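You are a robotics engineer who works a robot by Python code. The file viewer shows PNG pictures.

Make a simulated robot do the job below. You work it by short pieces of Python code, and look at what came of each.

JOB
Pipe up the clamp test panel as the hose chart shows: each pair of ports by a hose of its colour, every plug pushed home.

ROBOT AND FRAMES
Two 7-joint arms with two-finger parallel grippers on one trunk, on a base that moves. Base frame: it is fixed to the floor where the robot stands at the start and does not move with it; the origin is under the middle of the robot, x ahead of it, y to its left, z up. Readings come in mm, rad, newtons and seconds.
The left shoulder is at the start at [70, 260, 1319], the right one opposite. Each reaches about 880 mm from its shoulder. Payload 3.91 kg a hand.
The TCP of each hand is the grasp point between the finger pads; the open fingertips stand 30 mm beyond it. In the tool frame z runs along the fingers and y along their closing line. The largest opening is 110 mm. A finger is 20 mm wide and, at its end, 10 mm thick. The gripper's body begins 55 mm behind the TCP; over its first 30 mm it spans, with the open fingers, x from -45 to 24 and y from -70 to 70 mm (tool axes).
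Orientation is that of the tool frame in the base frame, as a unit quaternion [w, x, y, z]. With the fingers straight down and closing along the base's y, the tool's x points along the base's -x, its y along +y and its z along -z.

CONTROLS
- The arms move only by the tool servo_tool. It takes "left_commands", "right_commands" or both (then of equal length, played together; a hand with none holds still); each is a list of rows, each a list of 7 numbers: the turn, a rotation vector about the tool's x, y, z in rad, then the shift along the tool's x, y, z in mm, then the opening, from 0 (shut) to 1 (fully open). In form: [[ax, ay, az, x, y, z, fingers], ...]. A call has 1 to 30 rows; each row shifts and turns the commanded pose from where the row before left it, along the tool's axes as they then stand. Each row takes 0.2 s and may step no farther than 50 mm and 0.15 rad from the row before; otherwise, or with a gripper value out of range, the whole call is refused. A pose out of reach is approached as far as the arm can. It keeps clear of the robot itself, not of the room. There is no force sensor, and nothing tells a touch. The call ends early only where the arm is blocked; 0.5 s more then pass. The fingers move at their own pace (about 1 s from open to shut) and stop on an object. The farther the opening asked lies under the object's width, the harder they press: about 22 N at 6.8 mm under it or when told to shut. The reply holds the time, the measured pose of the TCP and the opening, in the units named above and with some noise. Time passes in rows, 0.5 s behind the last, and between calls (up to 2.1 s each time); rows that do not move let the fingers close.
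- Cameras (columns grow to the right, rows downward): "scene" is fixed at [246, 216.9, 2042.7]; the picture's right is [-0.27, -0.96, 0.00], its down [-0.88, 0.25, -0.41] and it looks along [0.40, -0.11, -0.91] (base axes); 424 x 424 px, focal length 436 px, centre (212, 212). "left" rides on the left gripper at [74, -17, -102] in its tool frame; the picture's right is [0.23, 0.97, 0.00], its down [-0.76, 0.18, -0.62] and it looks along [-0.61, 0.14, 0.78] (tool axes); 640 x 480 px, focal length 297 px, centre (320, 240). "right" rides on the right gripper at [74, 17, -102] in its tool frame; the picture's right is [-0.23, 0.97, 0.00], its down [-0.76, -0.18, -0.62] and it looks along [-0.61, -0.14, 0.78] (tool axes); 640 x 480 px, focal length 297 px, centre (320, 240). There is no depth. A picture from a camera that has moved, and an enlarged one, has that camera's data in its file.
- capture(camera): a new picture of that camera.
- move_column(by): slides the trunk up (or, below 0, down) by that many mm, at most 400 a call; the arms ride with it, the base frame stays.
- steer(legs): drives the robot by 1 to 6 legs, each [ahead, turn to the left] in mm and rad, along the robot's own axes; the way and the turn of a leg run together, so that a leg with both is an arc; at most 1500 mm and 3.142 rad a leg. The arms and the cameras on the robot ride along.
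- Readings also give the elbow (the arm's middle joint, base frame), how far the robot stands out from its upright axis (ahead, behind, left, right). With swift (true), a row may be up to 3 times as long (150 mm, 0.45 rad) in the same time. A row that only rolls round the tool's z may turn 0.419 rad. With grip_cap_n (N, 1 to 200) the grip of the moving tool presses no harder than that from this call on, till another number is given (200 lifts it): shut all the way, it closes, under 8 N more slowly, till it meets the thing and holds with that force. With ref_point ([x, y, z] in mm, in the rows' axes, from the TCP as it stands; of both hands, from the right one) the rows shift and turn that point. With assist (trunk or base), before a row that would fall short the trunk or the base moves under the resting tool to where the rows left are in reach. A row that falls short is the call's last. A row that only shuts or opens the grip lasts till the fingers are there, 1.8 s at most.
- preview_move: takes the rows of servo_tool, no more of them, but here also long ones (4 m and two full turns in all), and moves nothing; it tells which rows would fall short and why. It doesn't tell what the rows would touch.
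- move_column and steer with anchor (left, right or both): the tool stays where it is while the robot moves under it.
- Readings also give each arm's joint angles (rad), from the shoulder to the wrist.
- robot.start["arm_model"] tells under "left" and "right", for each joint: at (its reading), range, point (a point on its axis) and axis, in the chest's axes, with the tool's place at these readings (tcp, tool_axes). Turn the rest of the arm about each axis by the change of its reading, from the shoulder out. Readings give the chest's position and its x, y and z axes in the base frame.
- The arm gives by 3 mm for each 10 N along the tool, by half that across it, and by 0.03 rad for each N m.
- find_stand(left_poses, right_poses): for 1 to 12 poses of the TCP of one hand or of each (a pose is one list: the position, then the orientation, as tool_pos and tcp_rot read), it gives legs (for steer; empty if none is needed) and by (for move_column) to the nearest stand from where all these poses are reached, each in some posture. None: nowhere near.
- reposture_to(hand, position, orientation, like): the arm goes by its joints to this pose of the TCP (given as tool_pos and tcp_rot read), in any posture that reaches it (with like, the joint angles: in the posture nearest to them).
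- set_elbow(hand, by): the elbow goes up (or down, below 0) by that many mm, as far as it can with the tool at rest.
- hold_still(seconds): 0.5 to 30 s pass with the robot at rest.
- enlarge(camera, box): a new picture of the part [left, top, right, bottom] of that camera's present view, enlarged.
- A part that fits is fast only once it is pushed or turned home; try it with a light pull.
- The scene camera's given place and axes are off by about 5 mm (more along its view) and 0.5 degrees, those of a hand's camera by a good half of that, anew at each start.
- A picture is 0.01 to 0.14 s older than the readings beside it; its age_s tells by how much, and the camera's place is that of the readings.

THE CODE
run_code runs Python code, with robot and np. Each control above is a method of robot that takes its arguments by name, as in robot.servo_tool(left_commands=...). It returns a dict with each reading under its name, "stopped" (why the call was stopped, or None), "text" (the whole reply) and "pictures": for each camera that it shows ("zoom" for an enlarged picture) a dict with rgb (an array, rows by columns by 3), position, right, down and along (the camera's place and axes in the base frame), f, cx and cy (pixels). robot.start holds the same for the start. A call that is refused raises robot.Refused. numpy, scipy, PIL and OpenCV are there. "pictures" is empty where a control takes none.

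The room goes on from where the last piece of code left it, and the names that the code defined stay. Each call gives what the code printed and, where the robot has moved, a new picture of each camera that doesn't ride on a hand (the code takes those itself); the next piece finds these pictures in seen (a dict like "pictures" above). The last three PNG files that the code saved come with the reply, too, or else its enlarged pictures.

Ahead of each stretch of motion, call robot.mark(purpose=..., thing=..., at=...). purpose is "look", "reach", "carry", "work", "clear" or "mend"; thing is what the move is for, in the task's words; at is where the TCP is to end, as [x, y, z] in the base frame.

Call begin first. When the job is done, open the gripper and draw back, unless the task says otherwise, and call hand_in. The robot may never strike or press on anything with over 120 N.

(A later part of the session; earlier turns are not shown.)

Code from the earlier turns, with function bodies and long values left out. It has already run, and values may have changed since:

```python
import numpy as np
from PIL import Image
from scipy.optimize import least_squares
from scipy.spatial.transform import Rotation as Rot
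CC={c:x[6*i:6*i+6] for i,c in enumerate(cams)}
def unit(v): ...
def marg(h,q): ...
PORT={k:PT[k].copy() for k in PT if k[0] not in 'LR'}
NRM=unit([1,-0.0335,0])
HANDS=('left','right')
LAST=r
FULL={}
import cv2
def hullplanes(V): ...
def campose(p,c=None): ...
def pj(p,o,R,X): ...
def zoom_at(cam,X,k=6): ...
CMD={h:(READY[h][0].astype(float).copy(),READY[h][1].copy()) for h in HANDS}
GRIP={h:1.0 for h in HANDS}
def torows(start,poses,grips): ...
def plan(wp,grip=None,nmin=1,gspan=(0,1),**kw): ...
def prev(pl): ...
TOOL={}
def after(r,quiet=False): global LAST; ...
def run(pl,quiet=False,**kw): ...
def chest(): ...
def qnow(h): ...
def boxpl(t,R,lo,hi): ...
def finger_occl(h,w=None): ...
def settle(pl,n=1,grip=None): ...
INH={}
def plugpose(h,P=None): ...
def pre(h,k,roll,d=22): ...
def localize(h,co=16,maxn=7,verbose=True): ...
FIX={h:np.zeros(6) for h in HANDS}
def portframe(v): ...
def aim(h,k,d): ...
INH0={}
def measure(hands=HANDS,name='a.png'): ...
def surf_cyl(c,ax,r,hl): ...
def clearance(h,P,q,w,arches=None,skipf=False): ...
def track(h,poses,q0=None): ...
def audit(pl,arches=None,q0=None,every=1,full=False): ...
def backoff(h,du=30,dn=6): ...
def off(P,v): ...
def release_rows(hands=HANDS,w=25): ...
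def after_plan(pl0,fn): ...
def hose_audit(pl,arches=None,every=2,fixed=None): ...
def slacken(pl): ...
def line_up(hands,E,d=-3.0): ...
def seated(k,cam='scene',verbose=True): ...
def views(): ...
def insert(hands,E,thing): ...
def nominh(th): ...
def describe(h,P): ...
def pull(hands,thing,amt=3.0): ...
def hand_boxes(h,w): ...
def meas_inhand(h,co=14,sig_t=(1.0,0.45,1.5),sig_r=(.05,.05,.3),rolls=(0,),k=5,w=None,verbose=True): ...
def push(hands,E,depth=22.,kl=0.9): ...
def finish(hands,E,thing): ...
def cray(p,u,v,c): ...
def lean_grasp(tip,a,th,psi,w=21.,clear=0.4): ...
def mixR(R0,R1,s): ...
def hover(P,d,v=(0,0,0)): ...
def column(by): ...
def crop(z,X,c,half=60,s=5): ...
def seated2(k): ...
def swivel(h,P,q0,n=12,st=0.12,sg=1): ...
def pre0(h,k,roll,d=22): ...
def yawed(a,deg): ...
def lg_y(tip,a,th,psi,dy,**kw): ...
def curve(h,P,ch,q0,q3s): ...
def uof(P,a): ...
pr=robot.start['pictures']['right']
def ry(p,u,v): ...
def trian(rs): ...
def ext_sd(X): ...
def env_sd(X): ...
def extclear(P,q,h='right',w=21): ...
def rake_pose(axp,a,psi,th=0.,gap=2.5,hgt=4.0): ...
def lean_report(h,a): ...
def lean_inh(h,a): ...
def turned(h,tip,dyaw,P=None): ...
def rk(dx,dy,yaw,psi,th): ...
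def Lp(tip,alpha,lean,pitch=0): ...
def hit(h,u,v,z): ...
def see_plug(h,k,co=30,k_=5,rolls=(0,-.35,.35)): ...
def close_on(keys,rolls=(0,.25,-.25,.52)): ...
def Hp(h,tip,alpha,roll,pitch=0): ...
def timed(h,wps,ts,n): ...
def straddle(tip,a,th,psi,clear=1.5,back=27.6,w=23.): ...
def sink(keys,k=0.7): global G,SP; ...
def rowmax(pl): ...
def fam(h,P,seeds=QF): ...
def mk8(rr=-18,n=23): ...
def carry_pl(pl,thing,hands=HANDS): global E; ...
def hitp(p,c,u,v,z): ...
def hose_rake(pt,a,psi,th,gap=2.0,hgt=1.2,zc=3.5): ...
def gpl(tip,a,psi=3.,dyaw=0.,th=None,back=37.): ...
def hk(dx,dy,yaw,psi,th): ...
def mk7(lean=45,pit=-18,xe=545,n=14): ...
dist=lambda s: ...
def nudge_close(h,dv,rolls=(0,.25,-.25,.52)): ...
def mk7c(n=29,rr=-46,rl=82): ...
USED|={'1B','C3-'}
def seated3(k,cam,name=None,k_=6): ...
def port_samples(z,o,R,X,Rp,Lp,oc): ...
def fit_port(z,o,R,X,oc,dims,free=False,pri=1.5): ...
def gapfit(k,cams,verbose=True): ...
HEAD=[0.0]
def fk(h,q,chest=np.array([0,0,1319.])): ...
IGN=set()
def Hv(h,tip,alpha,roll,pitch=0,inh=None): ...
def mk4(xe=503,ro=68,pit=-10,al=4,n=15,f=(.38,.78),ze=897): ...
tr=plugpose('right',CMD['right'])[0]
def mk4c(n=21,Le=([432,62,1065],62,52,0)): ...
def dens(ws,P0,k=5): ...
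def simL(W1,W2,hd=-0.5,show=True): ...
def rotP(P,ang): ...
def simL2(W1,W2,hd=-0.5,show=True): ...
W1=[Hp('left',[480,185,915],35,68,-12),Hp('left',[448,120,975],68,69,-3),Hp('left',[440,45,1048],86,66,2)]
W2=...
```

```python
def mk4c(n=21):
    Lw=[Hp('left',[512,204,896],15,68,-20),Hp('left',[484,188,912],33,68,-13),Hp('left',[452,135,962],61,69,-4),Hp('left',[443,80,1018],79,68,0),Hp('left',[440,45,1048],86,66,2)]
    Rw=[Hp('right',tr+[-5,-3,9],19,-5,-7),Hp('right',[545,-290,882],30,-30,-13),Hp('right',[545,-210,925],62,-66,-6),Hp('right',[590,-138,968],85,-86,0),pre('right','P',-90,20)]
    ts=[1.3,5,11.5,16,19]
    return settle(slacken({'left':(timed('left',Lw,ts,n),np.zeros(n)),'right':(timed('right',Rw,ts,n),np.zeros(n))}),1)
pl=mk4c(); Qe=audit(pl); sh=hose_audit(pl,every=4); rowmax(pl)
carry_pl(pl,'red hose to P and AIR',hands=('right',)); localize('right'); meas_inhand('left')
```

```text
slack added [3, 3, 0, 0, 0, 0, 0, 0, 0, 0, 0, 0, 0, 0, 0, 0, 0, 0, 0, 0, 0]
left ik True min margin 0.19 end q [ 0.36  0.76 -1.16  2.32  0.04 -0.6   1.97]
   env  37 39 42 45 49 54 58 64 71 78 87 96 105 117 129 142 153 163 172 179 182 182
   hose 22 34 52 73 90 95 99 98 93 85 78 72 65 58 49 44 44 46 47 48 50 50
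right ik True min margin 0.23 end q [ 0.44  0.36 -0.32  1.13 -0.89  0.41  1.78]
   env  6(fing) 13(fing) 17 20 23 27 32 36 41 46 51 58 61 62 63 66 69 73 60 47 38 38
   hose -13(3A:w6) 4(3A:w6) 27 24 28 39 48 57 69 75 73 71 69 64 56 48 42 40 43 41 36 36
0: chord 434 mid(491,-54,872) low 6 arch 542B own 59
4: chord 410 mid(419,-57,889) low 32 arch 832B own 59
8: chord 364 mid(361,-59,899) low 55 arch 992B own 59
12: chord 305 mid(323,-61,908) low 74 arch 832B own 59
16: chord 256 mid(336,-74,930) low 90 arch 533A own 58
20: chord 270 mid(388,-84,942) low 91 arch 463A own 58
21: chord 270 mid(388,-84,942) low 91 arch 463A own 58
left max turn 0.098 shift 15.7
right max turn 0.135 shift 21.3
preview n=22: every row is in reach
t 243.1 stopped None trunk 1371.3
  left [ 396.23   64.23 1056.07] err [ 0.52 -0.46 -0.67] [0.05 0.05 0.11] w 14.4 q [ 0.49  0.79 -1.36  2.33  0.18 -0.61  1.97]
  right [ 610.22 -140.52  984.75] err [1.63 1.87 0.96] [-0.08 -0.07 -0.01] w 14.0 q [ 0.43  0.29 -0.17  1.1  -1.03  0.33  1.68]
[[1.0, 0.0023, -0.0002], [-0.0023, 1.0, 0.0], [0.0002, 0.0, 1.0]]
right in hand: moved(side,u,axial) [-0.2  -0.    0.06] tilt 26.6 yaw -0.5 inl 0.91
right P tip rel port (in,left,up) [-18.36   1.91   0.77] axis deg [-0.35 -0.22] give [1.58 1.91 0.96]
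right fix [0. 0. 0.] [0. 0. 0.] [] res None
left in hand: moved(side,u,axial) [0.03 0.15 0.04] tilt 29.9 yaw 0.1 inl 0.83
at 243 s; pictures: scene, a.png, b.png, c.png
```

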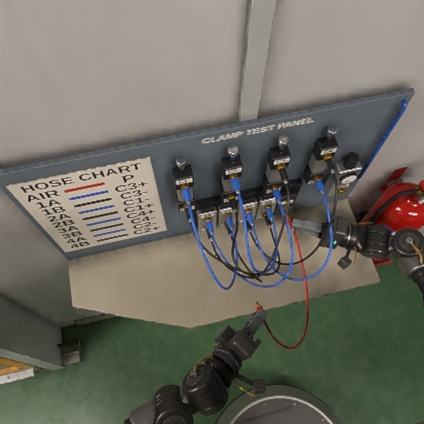

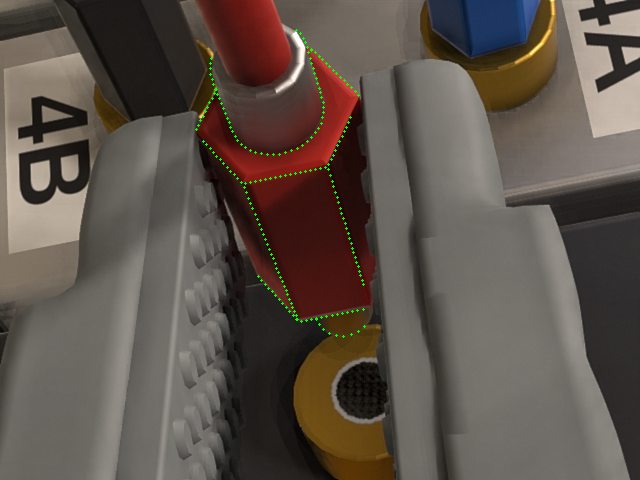

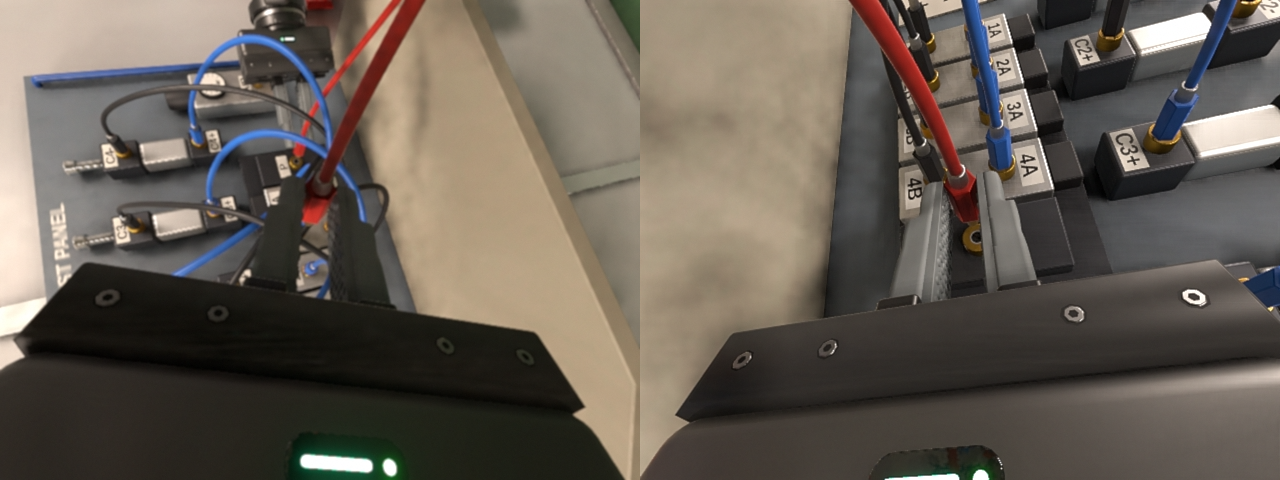

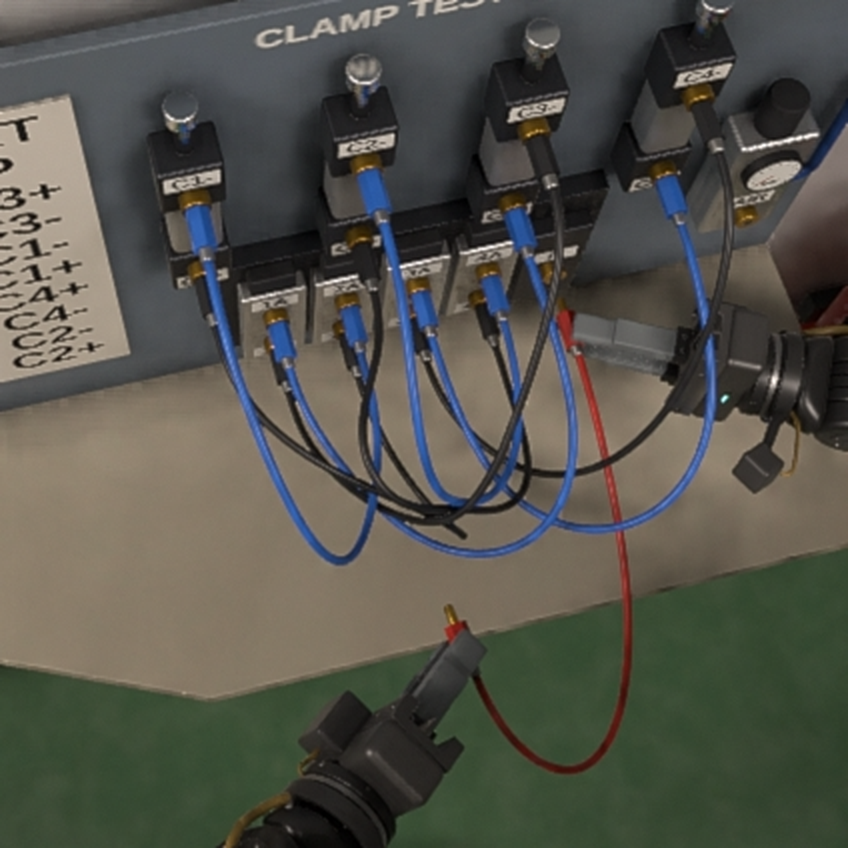

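```python
localize_old=localize
def localize(h,co=16,maxn=6,verbose=True):
    o,R=campose(FULL[h],CC[h]); fo=finger_occl(h); A=np.eye(3)/1.2**2; b=np.zeros(3); used=[]; obs=[]
    t,a=plugpose(h); held=[hullplanes(surf_cyl(t-24*a,a,8.3,25.))] if GRIP[h]<0.05 else []
    for k in sorted(PORT,key=lambda k:np.linalg.norm(PORT[k]-o)):
        X=PORT[k]; d=np.linalg.norm(X-o); u=pj(FULL[h],o,R,X)
        if d>330 or not(20<u[0]<620 and 20<u[1]<460) or (X-o)@R[:,2]<0: continue
        oc=fo+held+[hullplanes(surf_cyl(PORT[j]-17*NRM,NRM,8.3,17.)) for j in USED if np.linalg.norm(PORT[j]-X)<110]
        oc+=[boxpl(*TOOL[h],(-26,-70,-112),(26,70,-55))] if False else []
        if len(port_samples(FULL[h],o,R,X,9.35,10.2,oc)[0])<25: continue
        z=zoom_at(h,X+4*NRM,6)
        if z is None: continue
        try: x,uv,inl=fit_port(z,*campose(z,CC[h]),X,oc,np.array([9.35,10.2]))
        except Exception as e: continue
        if inl<0.75: continue
        v=unit(X-o); obs.append((k,np.eye(3)-np.outer(v,v),x[:3]))
        if len(obs)>=maxn: break
    w=np.ones(len(obs))
    x=np.zeros(3)
    for it in range(4):
        A_=A.copy(); b_=np.zeros(3)
        for wi,(k,M,d) in zip(w,obs): A_+=wi*M/0.35**2; b_+=wi*M@d/0.35**2
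        x=np.linalg.solve(A_,b_); res=np.array([np.linalg.norm(M@(d-x)) for k,M,d in obs]); w=1/(1+(res/0.6)**2) if len(obs) else w
    FIX[h]=np.r_[-x,0,0,0]
    if verbose: print(h,'fix',-x,[(k,round(float(r),1)) for (k,_,_),r in zip(obs,res)])
    return FIX[h]
localize('right'); E=measure(('right',))
```

```text
right fix [-0.53 -0.89 -0.2 ] [('P', 0.3), ('4A', 0.2), ('C3+', 0.1), ('3A', 0.8), ('2A', 0.2), ('2B', 0.1)]
right in hand: moved(side,u,axial) [-0.2   0.    0.05] tilt 26.6 yaw -0.5 inl 0.89
right P tip rel port (in,left,up) [-18.88   1.01   0.57] axis deg [-0.35 -0.22] give [1.58 1.91 0.96]
at 243 s; pictures: a.png
```

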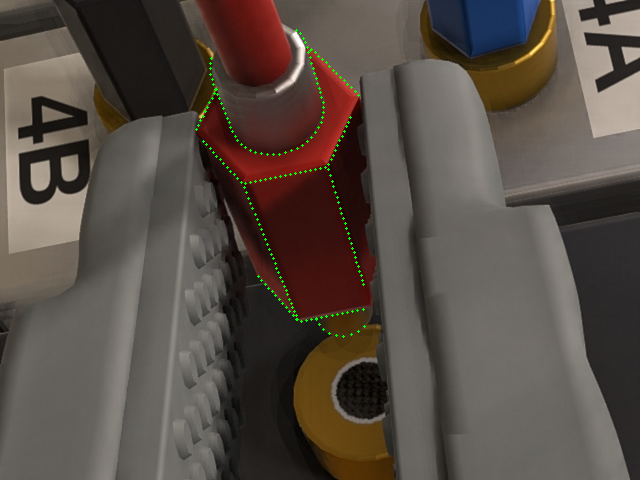

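```python
E,ok=insert(('right',),E,'the red hose in P'); print(ok,LAST['chest axes']); localize('right')
```

```text
-- line up
right in hand: moved(side,u,axial) [-0.16  0.08  0.01] tilt 26.5 yaw -0.4 inl 0.9
right P tip rel port (in,left,up) [-1.24  0.18 -0.3 ] axis deg [-0.38 -0.03] give [-0.2   2.18  0.35]
-- push
right in hand: moved(side,u,axial) [-0.04  0.3   0.3 ] tilt 25.7 yaw -0.1 inl 0.88
right P tip rel port (in,left,up) [12.48 -0.1   0.06] axis deg [ 0.4  -0.04] give [-8.    0.88  0.49]
P scene depth [12.75  0.02 -0.  ] n 48 inl 0.94 sd 0.36
-- pull
right in hand: moved(side,u,axial) [-0.03  0.33  0.42] tilt 25.5 yaw -0.1 inl 0.84
right P tip rel port (in,left,up) [11.72 -0.55  0.06] axis deg [-0.92  0.16] give [0.89 0.47 0.92]
P scene depth [12.65  0.04 -0.01] n 42 inl 0.9 sd 0.35
True [[1.0, 0.0028, -0.0008], [-0.0028, 1.0, 0.0], [0.0008, 0.0, 1.0]]
right fix [ 0.96  0.12 -0.49] [('4A', 0.2), ('4B', 0.1), ('C3+', 0.4), ('3A', 0.1), ('2B', 0.2)]
at 248 s; pictures: scene, a.png, c.png
```

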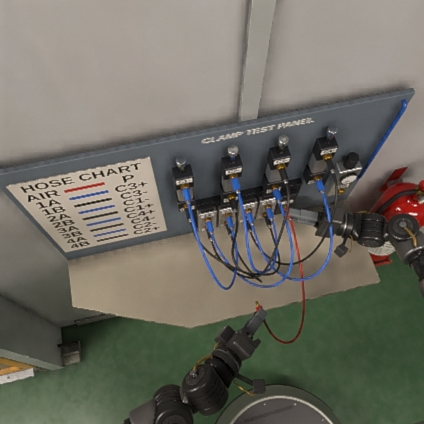

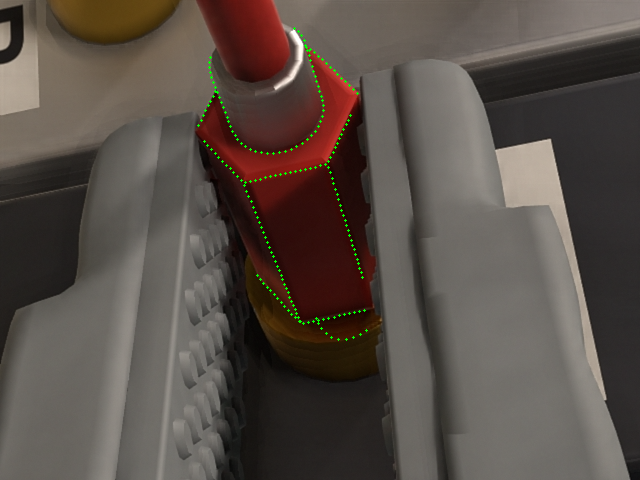

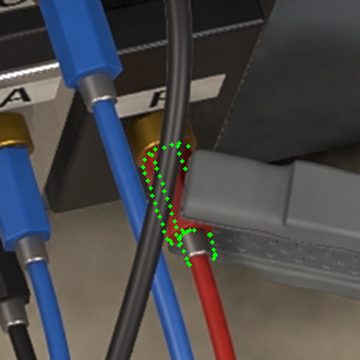

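```python
gapfit('P',('right','scene')); gapfit('P',('right',)); 
z=zoom_at('left',PORT['P']-12*NRM,6); a=z['rgb'].astype(np.uint8)
z2=zoom_at('right',PORT['P']-5*NRM,6); o,R=campose(z2,CC['right']); x,uv,inl=fit_port(z2,o,R,PORT['P'],finger_occl('right')+[hullplanes(surf_cyl(PORT['P']-17*NRM,NRM,8.3,17.))],np.array([9.35,10.2])); print(x,inl)
b=np.clip((z2['rgb']/255.)**0.6*255,0,255).astype(np.uint8)
Image.fromarray(np.hstack([a,b])).save('a.png')
z=zoom_at('scene',PORT['P']-12*NRM,12); Image.fromarray(z['rgb'].astype(np.uint8)).resize((848,848),Image.LANCZOS).save('b.png')
```

```text
P ('right', 'scene') tip [13.05 -0.2   0.13] at face [0.14 0.05] tilt [-1.46  0.33] 188 0.96 sd 0.26
P ('right',) tip [11.53 -0.86  0.28] at face [-0.63  0.23] tilt [-1.    0.19] 176 0.94 sd 0.39
[-0.45  0.38  0.24  9.35 10.2 ] 0.8695652173913043
at 248 s; pictures: a.png, b.png
```

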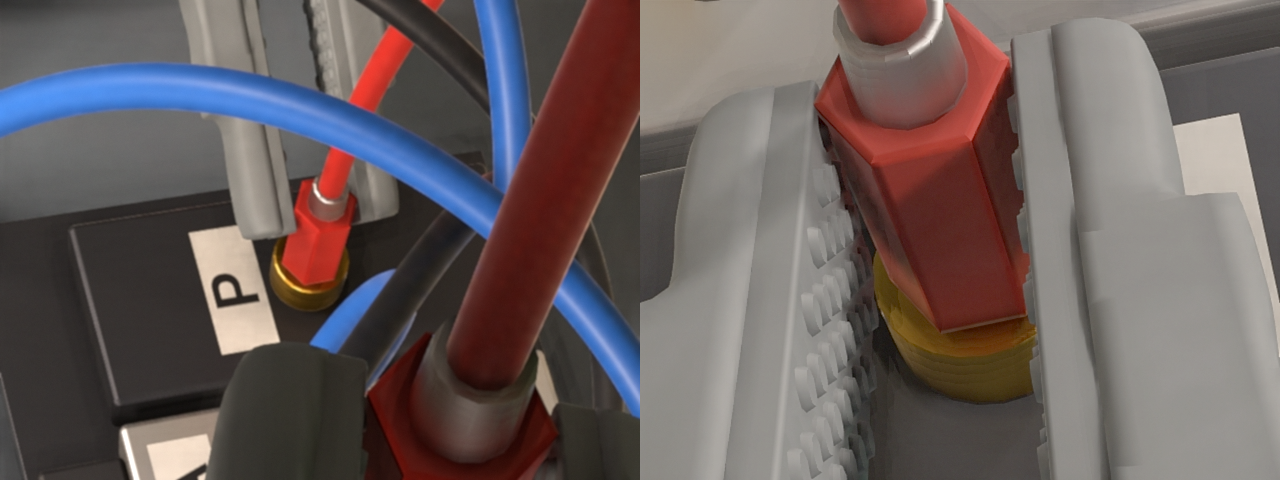

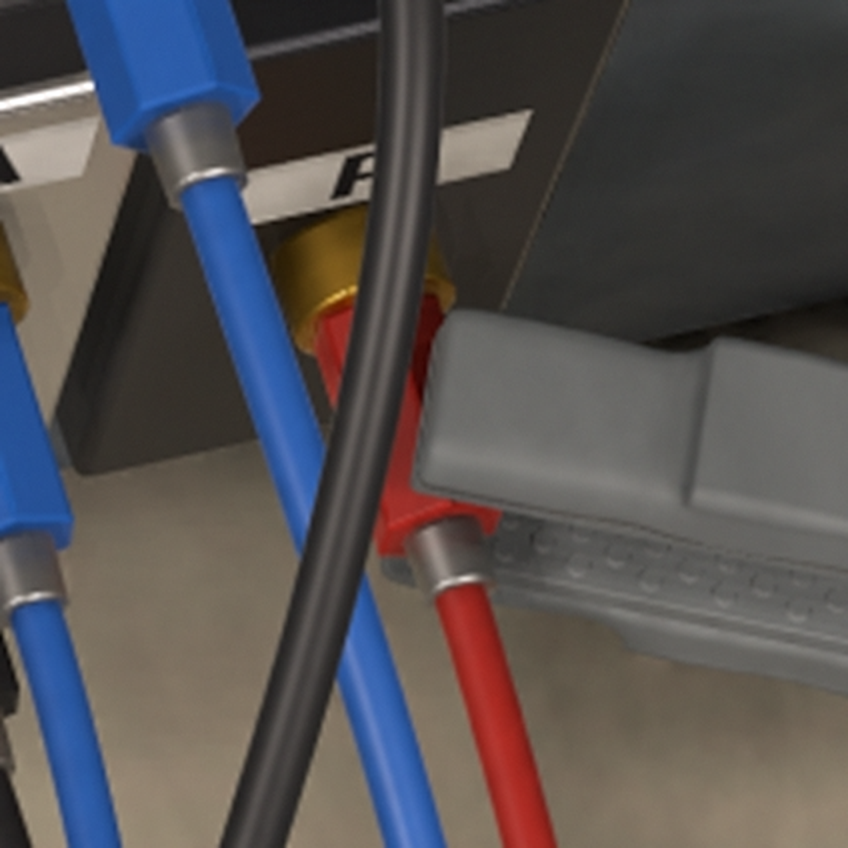

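```python
def shot(k): return zoom_at('scene',PORT[k]-30*NRM,6)
def ferr_shift(z0,z1,k):
    o,R=campose(z0,CC['scene']); u=pj(z0,o,R,PORT[k]-31*NRM); d=pj(z0,o,R,PORT[k]-30*NRM)-u; x,y=int(u[0]),int(u[1]); r=15
    A=cv2.resize(z0['rgb'][y-r:y+r,x-r:x+r].astype(np.float32),None,fx=8,fy=8,interpolation=cv2.INTER_CUBIC); B=cv2.resize(z1['rgb'][y-r-10:y+r+10,x-r-10:x+r+10].astype(np.float32),None,fx=8,fy=8,interpolation=cv2.INTER_CUBIC)
    m=cv2.matchTemplate(B,A,cv2.TM_CCOEFF_NORMED); j,i=np.unravel_index(m.argmax(),m.shape); s=np.array([i-80,j-80])/8
    return 'in by %.2f, sideways %.2f (match %.2f)'%(s@d/(d@d),np.cross(d,s)/(d@d),m.max())
z0=shot('P'); h='right'
robot.mark(purpose='work',thing='push home the red hose in P',at=TOOL[h][0].tolist())
g=portframe(TOOL[h][0]+FIX[h][:3]-CMD[h][0]); print('give now',g)
D=g[0]+10.5; s=np.array([.15,.35,.55,.72,.86,.96,1,1,1.])
Rz=Rot.from_rotvec([0,0,np.radians(0.7)]).as_matrix(); tip0=plugpose(h,CMD[h])[0]; C0=CMD[h]
def pp(a): R=mixR(C0[1],Rz@C0[1],a); return tip0+D*a*NRM-R@INH[h][0],R
run({h:([pp(a) for a in s],np.zeros(len(s)))},quiet=True); E=measure((h,)); z1=shot('P'); print(LAST['chest axes'][0],'press:',ferr_shift(z0,z1,'P')); seated('P'); gapfit('P',('right','scene'))
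```

```text
give now [1.84 0.62 0.43]
right in hand: moved(side,u,axial) [-0.05  0.3   0.3 ] tilt 25.7 yaw -0.2 inl 0.84
right P tip rel port (in,left,up) [12.53  0.02  0.14] axis deg [ 0.78 -0.14] give [-9.06  0.73  0.23]
[1.0, 0.0023, 0.0028] press: in by 0.05, sideways 0.95 (match 0.97)
P scene depth [12.97  0.02 -0.01] n 48 inl 0.94 sd 0.34
P ('right', 'scene') tip [12.86 -0.11  0.1 ] at face [-0.24  0.09] tilt [0.59 0.03] 230 0.93 sd 0.22
at 250 s; pictures: scene, a.png
```

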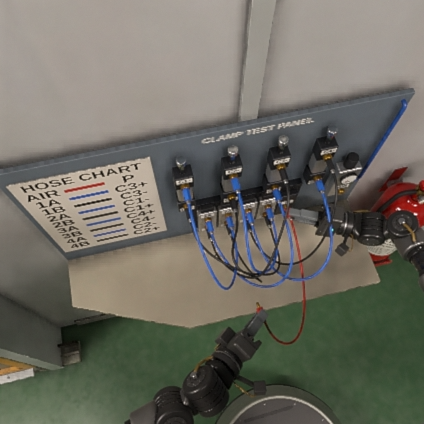

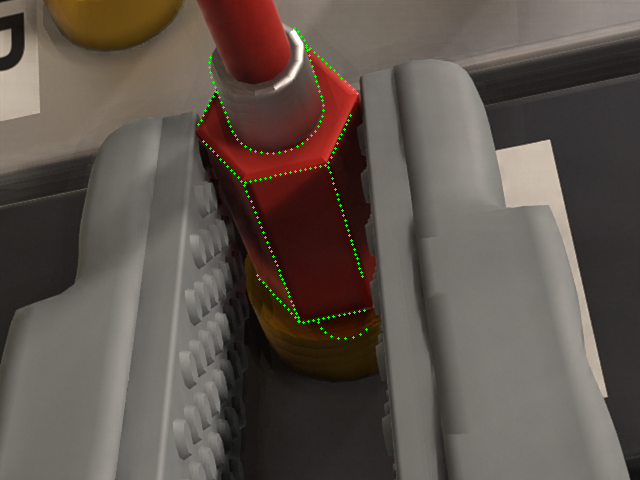

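```python
E=pull(('right',),'the red hose in P',amt=4.5); z2=shot('P'); print(LAST['chest axes'][0],'pull:',ferr_shift(z1,z2,'P')); seated('P'); gapfit('P',('right','scene'))
```

```text
right in hand: moved(side,u,axial) [-0.07  0.29  0.39] tilt 25.6 yaw -0.2 inl 0.84
right P tip rel port (in,left,up) [12.34 -0.26  0.02] axis deg [-0.57 -0.09] give [ 3.65  1.13 -0.3 ]
[1.0, 0.0029, -0.0009] pull: in by 0.01, sideways -0.75 (match 0.97)
P scene depth [12.93  0.02 -0.  ] n 43 inl 0.88 sd 0.37
P ('right', 'scene') tip [12.7  -0.28  0.12] at face [-0.14  0.12] tilt [-0.65  0.03] 232 0.96 sd 0.22
at 250 s; pictures: scene, a.png
```

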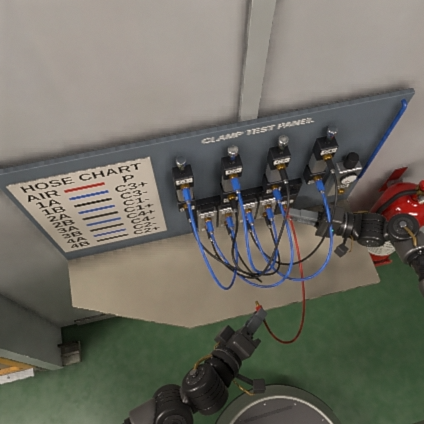

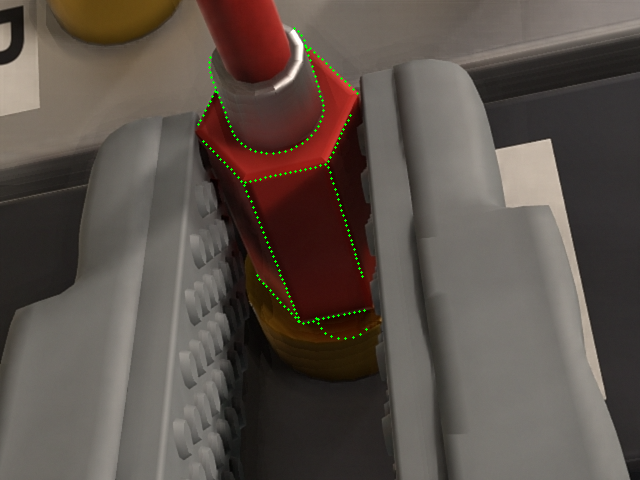

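```python
p0=release_rows(('right',),24); b=backoff('right',30,8)
pl=after_plan(p0,lambda:plan({'right':[b,off(b,[-78,-52,-2])]})); IGN={'P'}; Qe=audit(pl); IGN=set(); pv=prev(pl); assert 'every row' in pv['text']
Pe=pl['right'][0][-1]
for h_ in(-0.1,-0.2,-0.3,-0.45):
    HEAD[0]=h_; en,ar=clearance('right',rotP(Pe,h_),Qe['right'],24); print(h_,min(en,key=en.get),round(min(en.values())),round(min(ar.values())),fk('right',Qe['right'],chest())[2][3].round())
HEAD[0]=0.
print('cabinet corner on the floor',[ (o+d*(-o[2]/d[2])).round() for o,d in [ry(pr,40,110),ry(pr,2,130)]])
robot.mark(purpose='clear',thing='red hose in P',at=Pe[0].tolist()); run(pl); USED|={'P'}
gapfit('P',('right','scene')); gapfit('4A',('right','scene')); gapfit('4B',('right','scene')); gapfit('C4+',('right','scene')); views()
```

```text
right ik True min margin 0.44 end q [ 0.29  0.52 -0.22  1.27 -0.97  0.52  1.8 ]
   env  15 15 14(body) 32 37 50 57
   hose 43 43 53 75 86 81 79
preview n=7: every row is in reach
-0.1 body 63 106 [ 149. -459. 1061.]
-0.2 body 70 149 [ 102. -472. 1061.]
-0.3 rail 100 198 [  54. -479. 1061.]
-0.45 fing 126 275 [ -18. -482. 1061.]
cabinet corner on the floor [array([  435., -1504.,     0.]), array([  470., -1756.,     0.])]
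t 252.4 stopped None trunk 1370.7
  left [ 396.08   64.56 1056.54] err [ 0.36 -0.14 -0.2 ] [-0.03  0.13  0.09] w 14.4 q [ 0.49  0.79 -1.36  2.33  0.18 -0.61  1.97]
  right [ 549.46 -225.38  983.72] err [-0.83  1.    2.24] [-0.32  0.2   0.01] w 24.2 q [ 0.28  0.44 -0.05  1.25 -1.15  0.41  1.72]
P ('right', 'scene') tip [12.97 -0.15  0.14] at face [0.03 0.07] tilt [-0.8  0.3] 235 0.93 sd 0.2
4A ('right', 'scene') tip [13.35 -0.06  0.05] at face [ 0.13 -0.1 ] tilt [-0.82  0.65] 243 0.96 sd 0.15
4B ('right', 'scene') tip [13.16  0.07 -0.09] at face [ 0.08 -0.13] tilt [-0.04  0.2 ] 232 0.97 sd 0.19
C4+ ('right', 'scene') tip [12.98 -0.13  0.05] at face [ 0.05 -0.1 ] tilt [-0.82  0.69] 238 0.98 sd 0.18
at 252 s; pictures: scene, b.png, c.png
```

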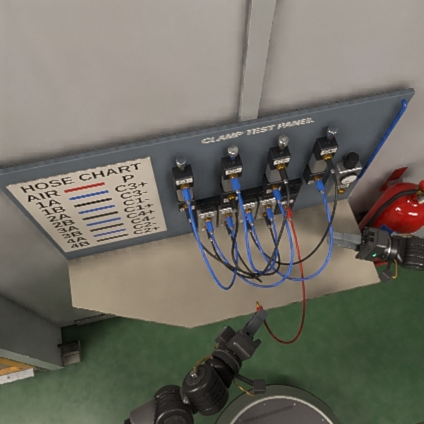

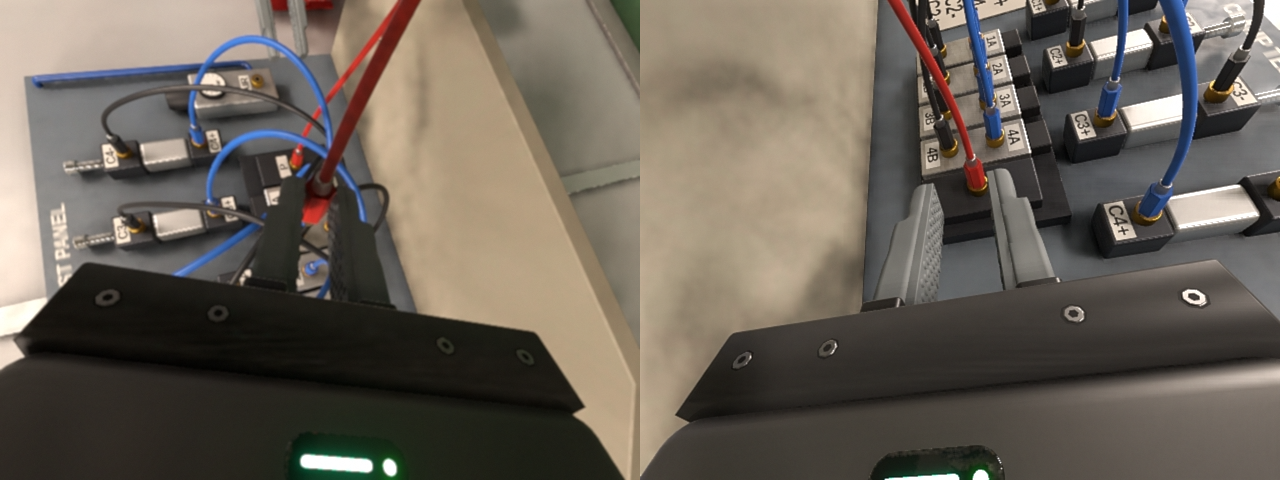

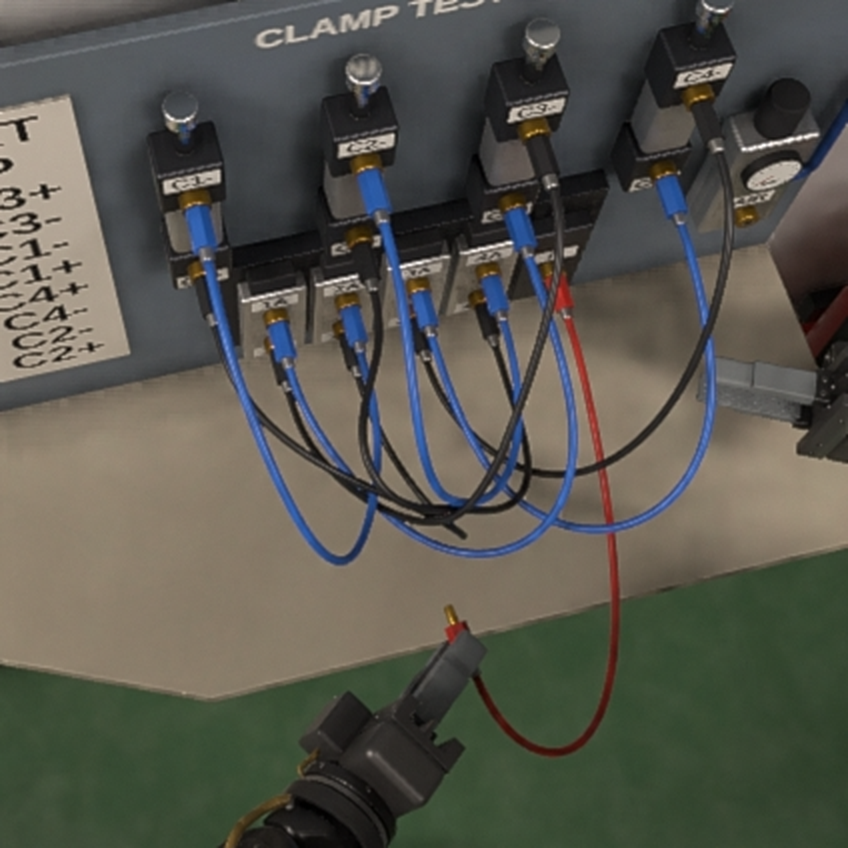

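```python
Pl=rotP(CMD['left'],-0.45)
robot.mark(purpose='carry',thing='red hose to AIR',at=Pl[0].tolist())
ch0=np.array(LAST['chest position']); hd0=np.arctan2(LAST['chest axes'][0][1],LAST['chest axes'][0][0])
r=robot.steer(legs=[[0,-0.45]]); print(r['text'])
hd1=np.arctan2(r['chest axes'][0][1],r['chest axes'][0][0]); ch1=np.array(r['chest position']); Z=Rot.from_rotvec([0,0,hd1-hd0]).as_matrix()
for h in HANDS: CMD[h]=(Z@(CMD[h][0]-ch0)+ch1,Z@CMD[h][1])
HEAD[0]=hd1
def chest(): return np.array(LAST['chest position'],float)
after(r); Image.fromarray(meas_inhand('left')).save('a.png'); views(); print(describe('left',TOOL['left']))
```

```text
time: 254.2
left_tool_pos: [384.3, -116.5, 1056.1]
left_tcp_rot: [0.13, 0.025, 0.816, -0.563]
left_gripper_width: 14.4
left_joint angles: [0.494, 0.789, -1.356, 2.327, 0.175, -0.613, 1.97]
left_elbow: [414.2, 361.6, 1117.9]
right_tool_pos: [393.9, -445.6, 983.1]
right_tcp_rot: [0.32, 0.319, 0.633, 0.629]
right_gripper_width: 24.2
right_joint angles: [0.284, 0.443, -0.051, 1.244, -1.147, 0.415, 1.712]
right_elbow: [-6.9, -463.6, 1051.4]
trunk travel left (down, up): [-880.0, 60.0]
robot x, y, heading: [1.2, -3.0, -0.452]
stands out: [572.0, 284.0, 580.0, 519.0]
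chest position: [0.9, 1.1, 1369.6]
chest axes: [[0.898, -0.44, -0.0001], [0.44, 0.898, -0.0008], [0.0005, 0.0006, 1.0]]
t 254.2 stopped None trunk 1369.6
  left [ 384.4  -115.93 1058.09] err [ 0.87 -0.5   2.45] [ 0.22 -0.01  0.06] w 14.4 q [ 0.49  0.79 -1.36  2.33  0.17 -0.61  1.97]
  right [ 393.48 -442.96  983.22] err [0.04 1.89 2.85] [-0.07  0.37  0.12] w 24.2 q [ 0.28  0.44 -0.05  1.24 -1.15  0.41  1.71]
left in hand: moved(side,u,axial) [0.04 0.17 0.03] tilt 29.8 yaw 0.2 inl 0.9
(array([ 416., -153., 1049.]), 111, 66, 2)
at 254 s; pictures: scene, a.png, b.png, c.png
```

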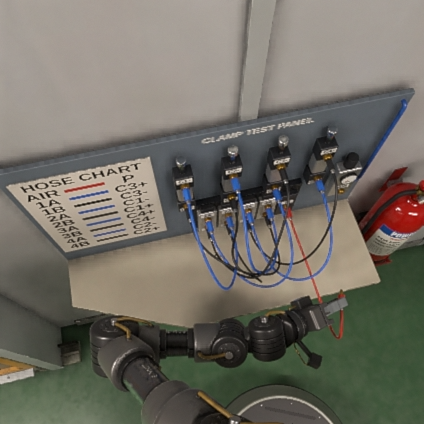

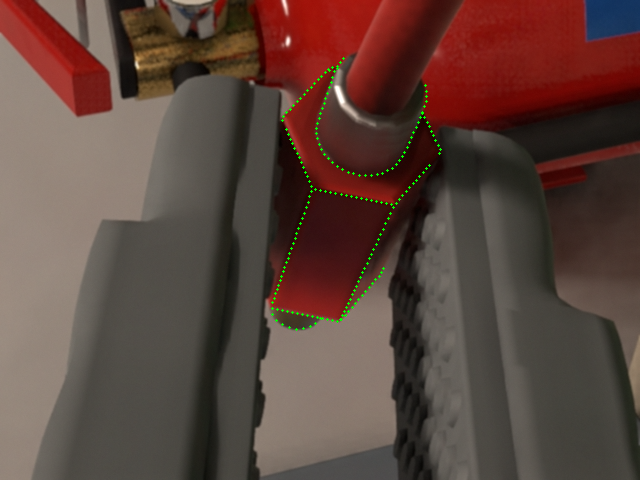

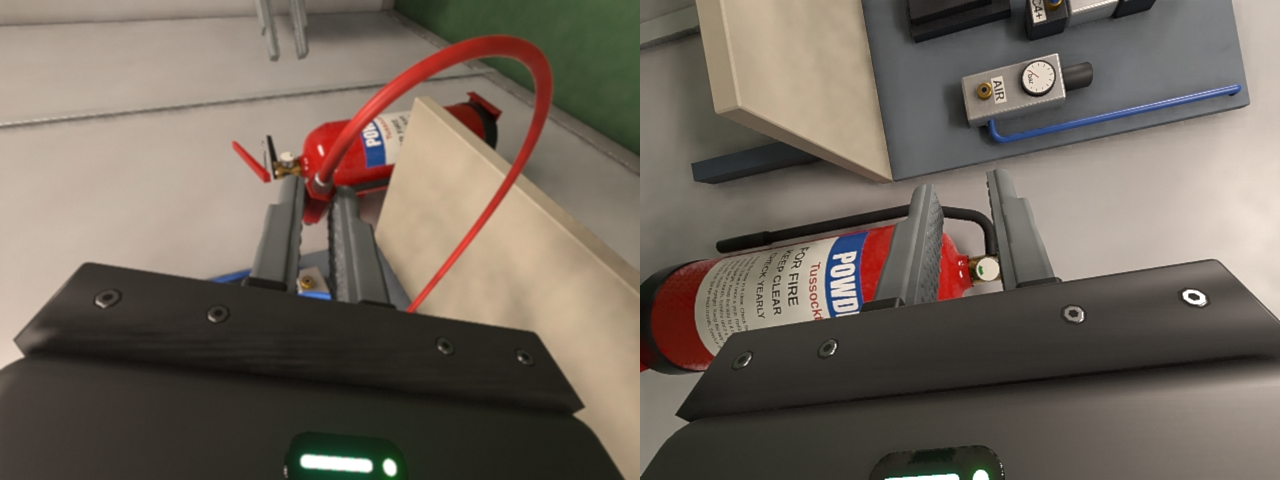

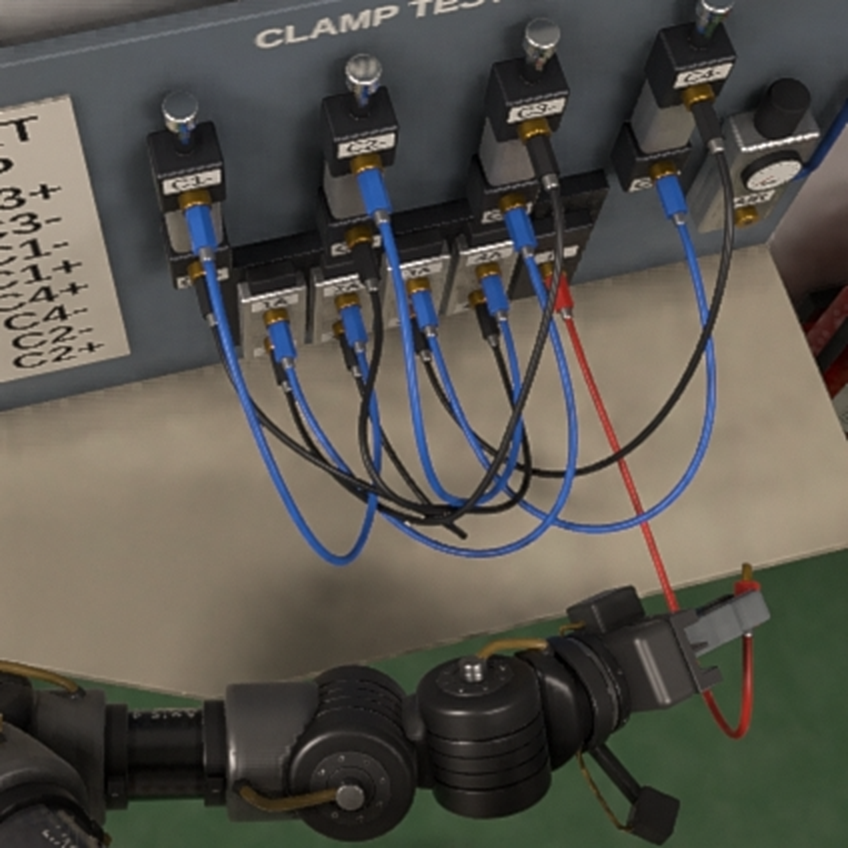

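```python
TG={'left':'AIR'}
def mkA(W,n=None,**kw): return settle(plan({'left':W},**kw),1)
cands=[[Hp('left',[462,-228,1052],101,46,5),Hp('left',[520,-266,1042],92,20,8),Hp('left',[592,-268,1020],90,0,3),pre('left','AIR',-8,20)],
       [Hp('left',[455,-228,1055],98,48,8),Hp('left',[515,-270,1045],86,22,13),Hp('left',[592,-270,1021],86,0,6),pre('left','AIR',-8,20)],
       [Hp('left',[450,-232,1055],98,44,6),Hp('left',[505,-275,1045],86,14,10),Hp('left',[590,-272,1021],87,-4,5),pre('left','AIR',-8,20)]]
for W in cands:
    pl=mkA(W); Qe=audit(pl); pv=prev(pl)
```

```text
left ik True min margin 0.15 end q [ 0.91 -0.18 -0.66  1.03 -0.65 -1.73  1.62]
   env  184 173 138 116 150 160 166 162 149 132 108 77 52 38 38
   hose 53 52 29 8 18 40 39 40 44 34 22 11 8 8 8
preview n=15: every row is in reach
left ik False min margin 0.0 end q [ 0.91 -0.21 -1.02  0.98  0.82 -1.72  0.45]
   env  185 167 151 149 156 181 179 177 166 147 126 103 75 51 38 38
   hose 55 64 64 64 63 64 65 67 65 61 12 29 35 33 33 31
preview n=16: every row is in reach
left ik True min margin 0.08 end q [ 0.88 -0.16 -0.9   1.09  0.25 -1.74  0.92]
   env  185 171 159 107 98 104 114 121 130 138 143 110 77 51 38 38
   hose 56 64 55 -9(2A:elbow) -36(2A:elbow) -28(2A:elbow) -9(2A:elbow) -10(4A:elbow) -9(4A:elbow) -4(4A:elbow) -1(4A:elbow) 3(4A:elbow) 8 8 8 8
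preview n=16: every row is in reach
at 254 s; pictures: scene
```

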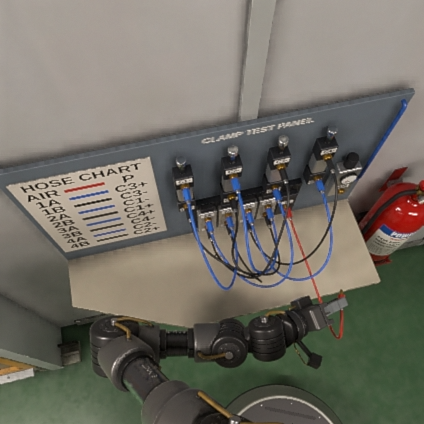

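```python
W=[Hp('left',[458,-228,1054],99,47,7),Hp('left',[517,-268,1044],88,22,11),Hp('left',[592,-269,1021],88,0,5),pre('left','AIR',-8,20)]
pl=mkA(W); audit(pl); rowmax(pl)
carry_pl(pl,'red hose to AIR',hands=('left',)); localize('left'); print(LAST['left_elbow'])
en,ar=clearance('left',TOOL['left'],qnow('left'),14); print({k:round(v) for k,v in ar.items() if v<20})
```

```text
left ik True min margin 0.15 end q [ 0.89 -0.17 -0.95  1.07  0.45 -1.74  0.77]
   env  185 171 159 150 101 96 98 107 118 127 126 103 75 51 38 38
   hose 54 62 57 40 -36(2A:elbow) -27(2A:elbow) -15(2A:elbow) -8(4A:elbow) -10(4A:elbow) -9(4A:elbow) -7(4A:elbow) -2(4A:elbow) 3(4A:elbow) 9 13 13
left max turn 0.112 shift 30.2
preview n=16: every row is in reach
t 258.4 stopped None trunk 1369.9
  left [ 604.35 -271.1  1034.65] err [ 0.55 -1.28  1.89] [ 0.21 -0.11  0.35] w 14.4 q [ 0.91 -0.2  -1.    1.    0.69 -1.73  0.56]
  right [ 393.08 -444.68  981.98] err [-0.37  0.17  1.6 ] [-0.1   0.39  0.11] w 24.2 q [ 0.28  0.44 -0.05  1.24 -1.15  0.41  1.71]
[[0.8983, -0.4393, -0.0002], [0.4393, 0.8983, 0.0002], [0.0001, -0.0002, 1.0]]
left in hand: moved(side,u,axial) [0.02 0.37 0.24] tilt 29.6 yaw 0.1 inl 0.88
left AIR tip rel port (in,left,up) [-19.44  -1.09   1.17] axis deg [0.27 0.3 ] give [ 0.59 -1.26  1.89]
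left fix [-0.26 -0.12 -1.  ] [('P', 0.2), ('C3+', 0.1), ('4A', 0.2), ('4B', 0.1)]
[402.3, -18.2, 1155.0]
{}
at 258 s; pictures: scene, a.png, b.png, c.png
```

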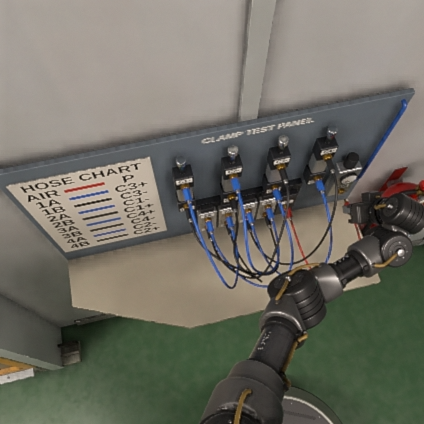

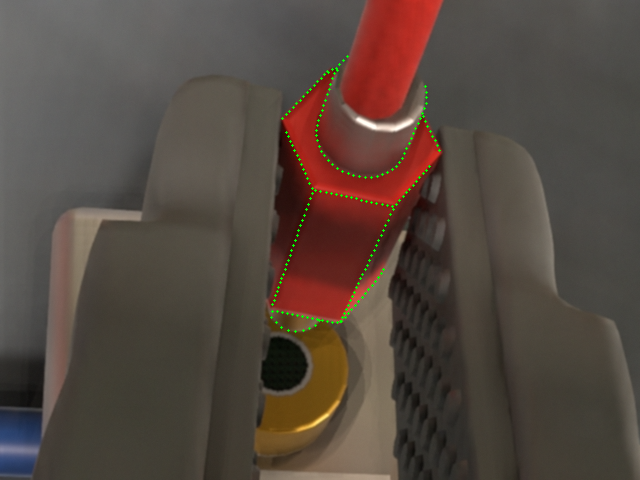

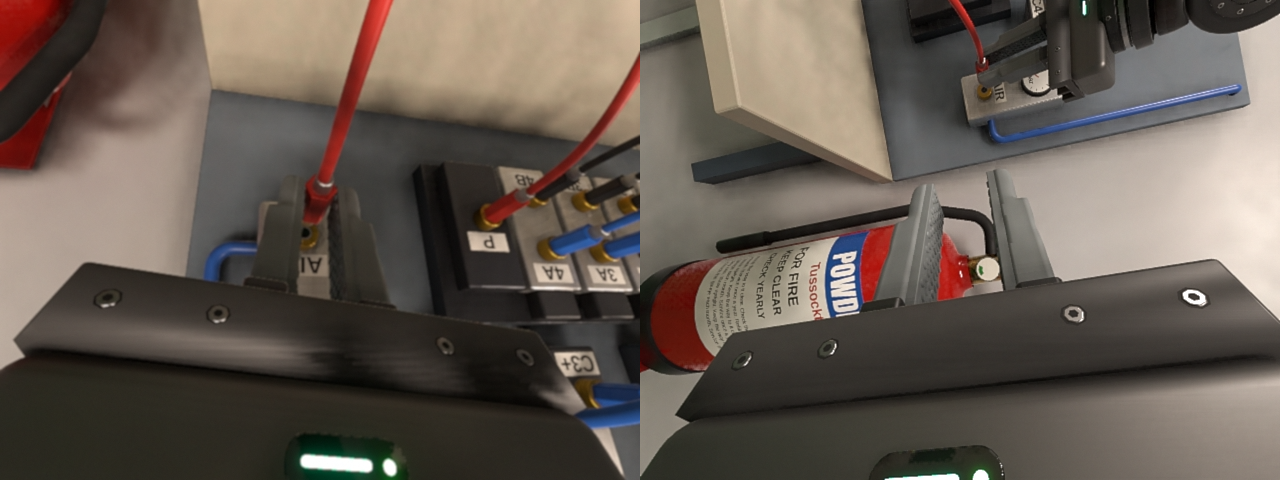

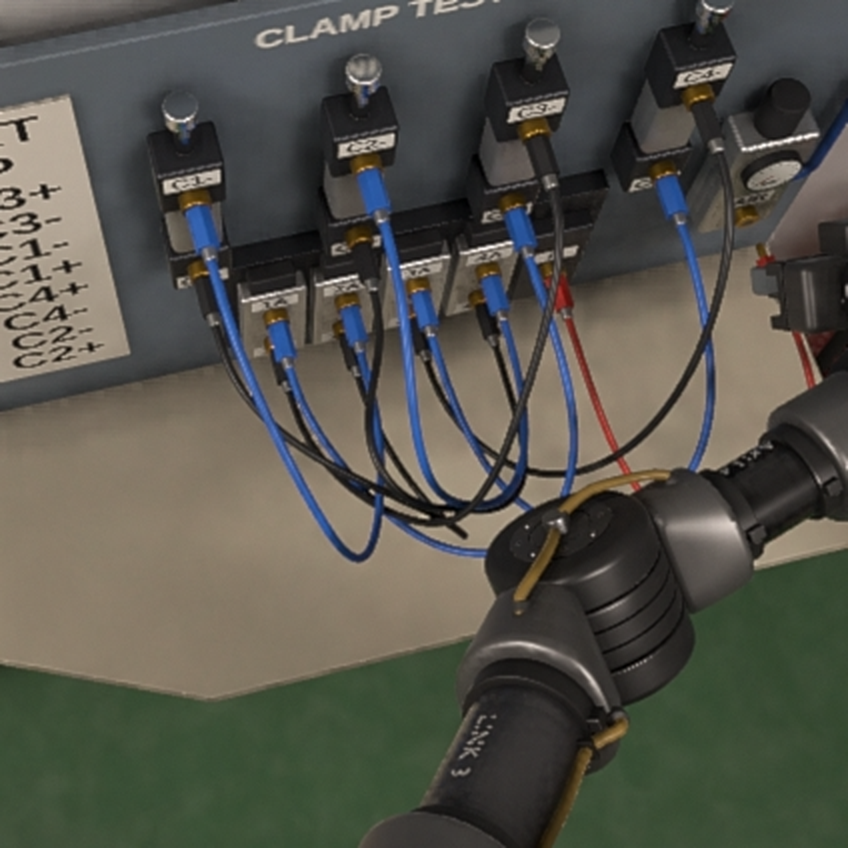

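```python
z=zoom_at('left',PORT['AIR']+2*NRM,6); t_,a_=plugpose('left'); oc=finger_occl('left')+[hullplanes(surf_cyl(t_-24*a_,a_,8.3,25.))]
x,uv,inl=fit_port(z,*campose(z,CC['left']),PORT['AIR'],oc,np.array([9.35,10.2])); v=unit(PORT['AIR']-campose(z,CC['left'])[0]); M=np.eye(3)-np.outer(v,v); print('AIR offset',M@x[:3],inl,'fix says',-M@FIX['left'][:3])
if np.linalg.norm(M@x[:3]+M@FIX['left'][:3])<1.0:
    pv=prev(plan({'left':[aim('left','AIR',23)]},nmin=4)); assert 'every row' in pv['text']
    INH0['left']=INH['left']; E=measure(('left',))
    robot.mark(purpose='work',thing='push home the red hose in AIR',at=aim('left','AIR',13.5)[0].tolist())
    E=line_up(('left',),E)
    if np.hypot(*E['left'][1:])<1.5:
        E=push(('left',),E,depth=22.5); z1=shot('AIR'); print(LAST['chest axes']); seated('AIR'); gapfit('AIR',('left','scene','right'))
```

```text
AIR offset [0.38 0.34 1.01] 0.96 fix says [0.38 0.14 0.95]
preview n=4: every row is in reach
left in hand: moved(side,u,axial) [-0.05  0.14 -0.26] tilt 29.6 yaw 0.1 inl 0.93
left AIR tip rel port (in,left,up) [-19.8   -1.3    1.37] axis deg [0.23 0.28] give [ 0.59 -1.26  1.89]
left in hand: moved(side,u,axial) [ 0.01  0.21 -0.36] tilt 29.5 yaw 0.2 inl 0.93
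left AIR tip rel port (in,left,up) [-2.79 -0.04  0.86] axis deg [-0.14 -0.18] give [-0.32 -0.9   1.97]
left in hand: moved(side,u,axial) [ 0.28  0.48 -0.04] tilt 28.7 yaw 0.5 inl 0.9
left AIR tip rel port (in,left,up) [13.03  0.26  0.15] axis deg [ 0.31 -0.29] give [-8.98 -1.68  2.46]
[[0.8982, -0.4396, 0.0035], [0.4396, 0.8982, 0.0012], [-0.0036, 0.0005, 1.0]]
AIR scene depth [13.3  0.   0. ] n 0 inl 0 sd 3.0
AIR ('left', 'scene', 'right') tip [13.37  0.   -0.09] at face [-0.05 -0.07] tilt [ 0.22 -0.11] 251 0.92 sd 0.13
at 262 s; pictures: scene, a.png
```

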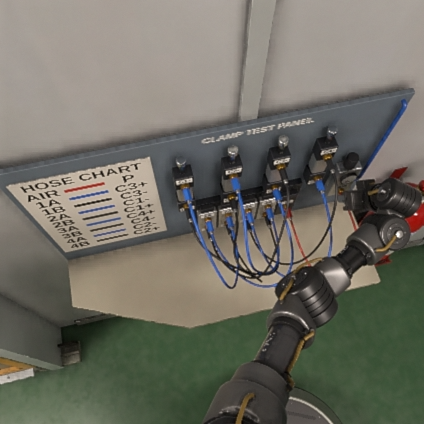

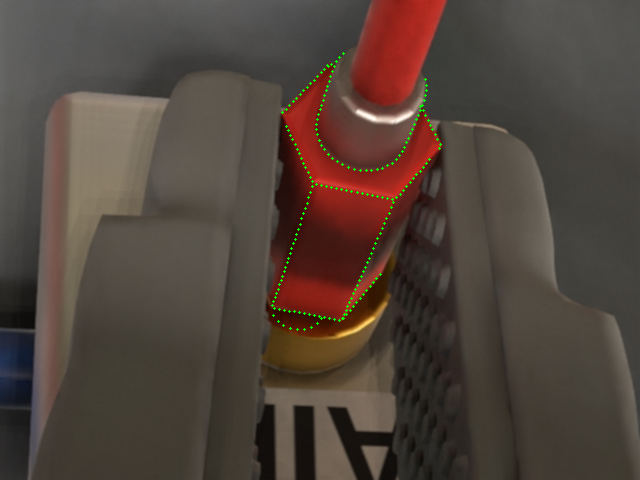

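```python
E=pull(('left',),'the red hose in AIR',amt=4.0); print(LAST['chest axes']); gapfit('AIR',('left','scene','right'))
z=zoom_at('right',PORT['AIR']-12*NRM,6); Image.fromarray(z['rgb'].astype(np.uint8)).save('b.png')
```

```text
left in hand: moved(side,u,axial) [ 0.26  0.46 -0.01] tilt 28.7 yaw 0.5 inl 0.91
left AIR tip rel port (in,left,up) [11.77 -0.48  0.88] axis deg [0.18 1.36] give [ 1.49 -1.04  2.27]
[[0.8985, -0.439, -0.0006], [0.439, 0.8985, -0.0003], [0.0007, 0.0, 1.0]]
AIR ('left', 'scene', 'right') tip [13.19  0.77 -0.19] at face [ 0.65 -0.41] tilt [0.53 0.96] 164 0.88 sd 0.19
at 263 s; pictures: scene, a.png, b.png
```

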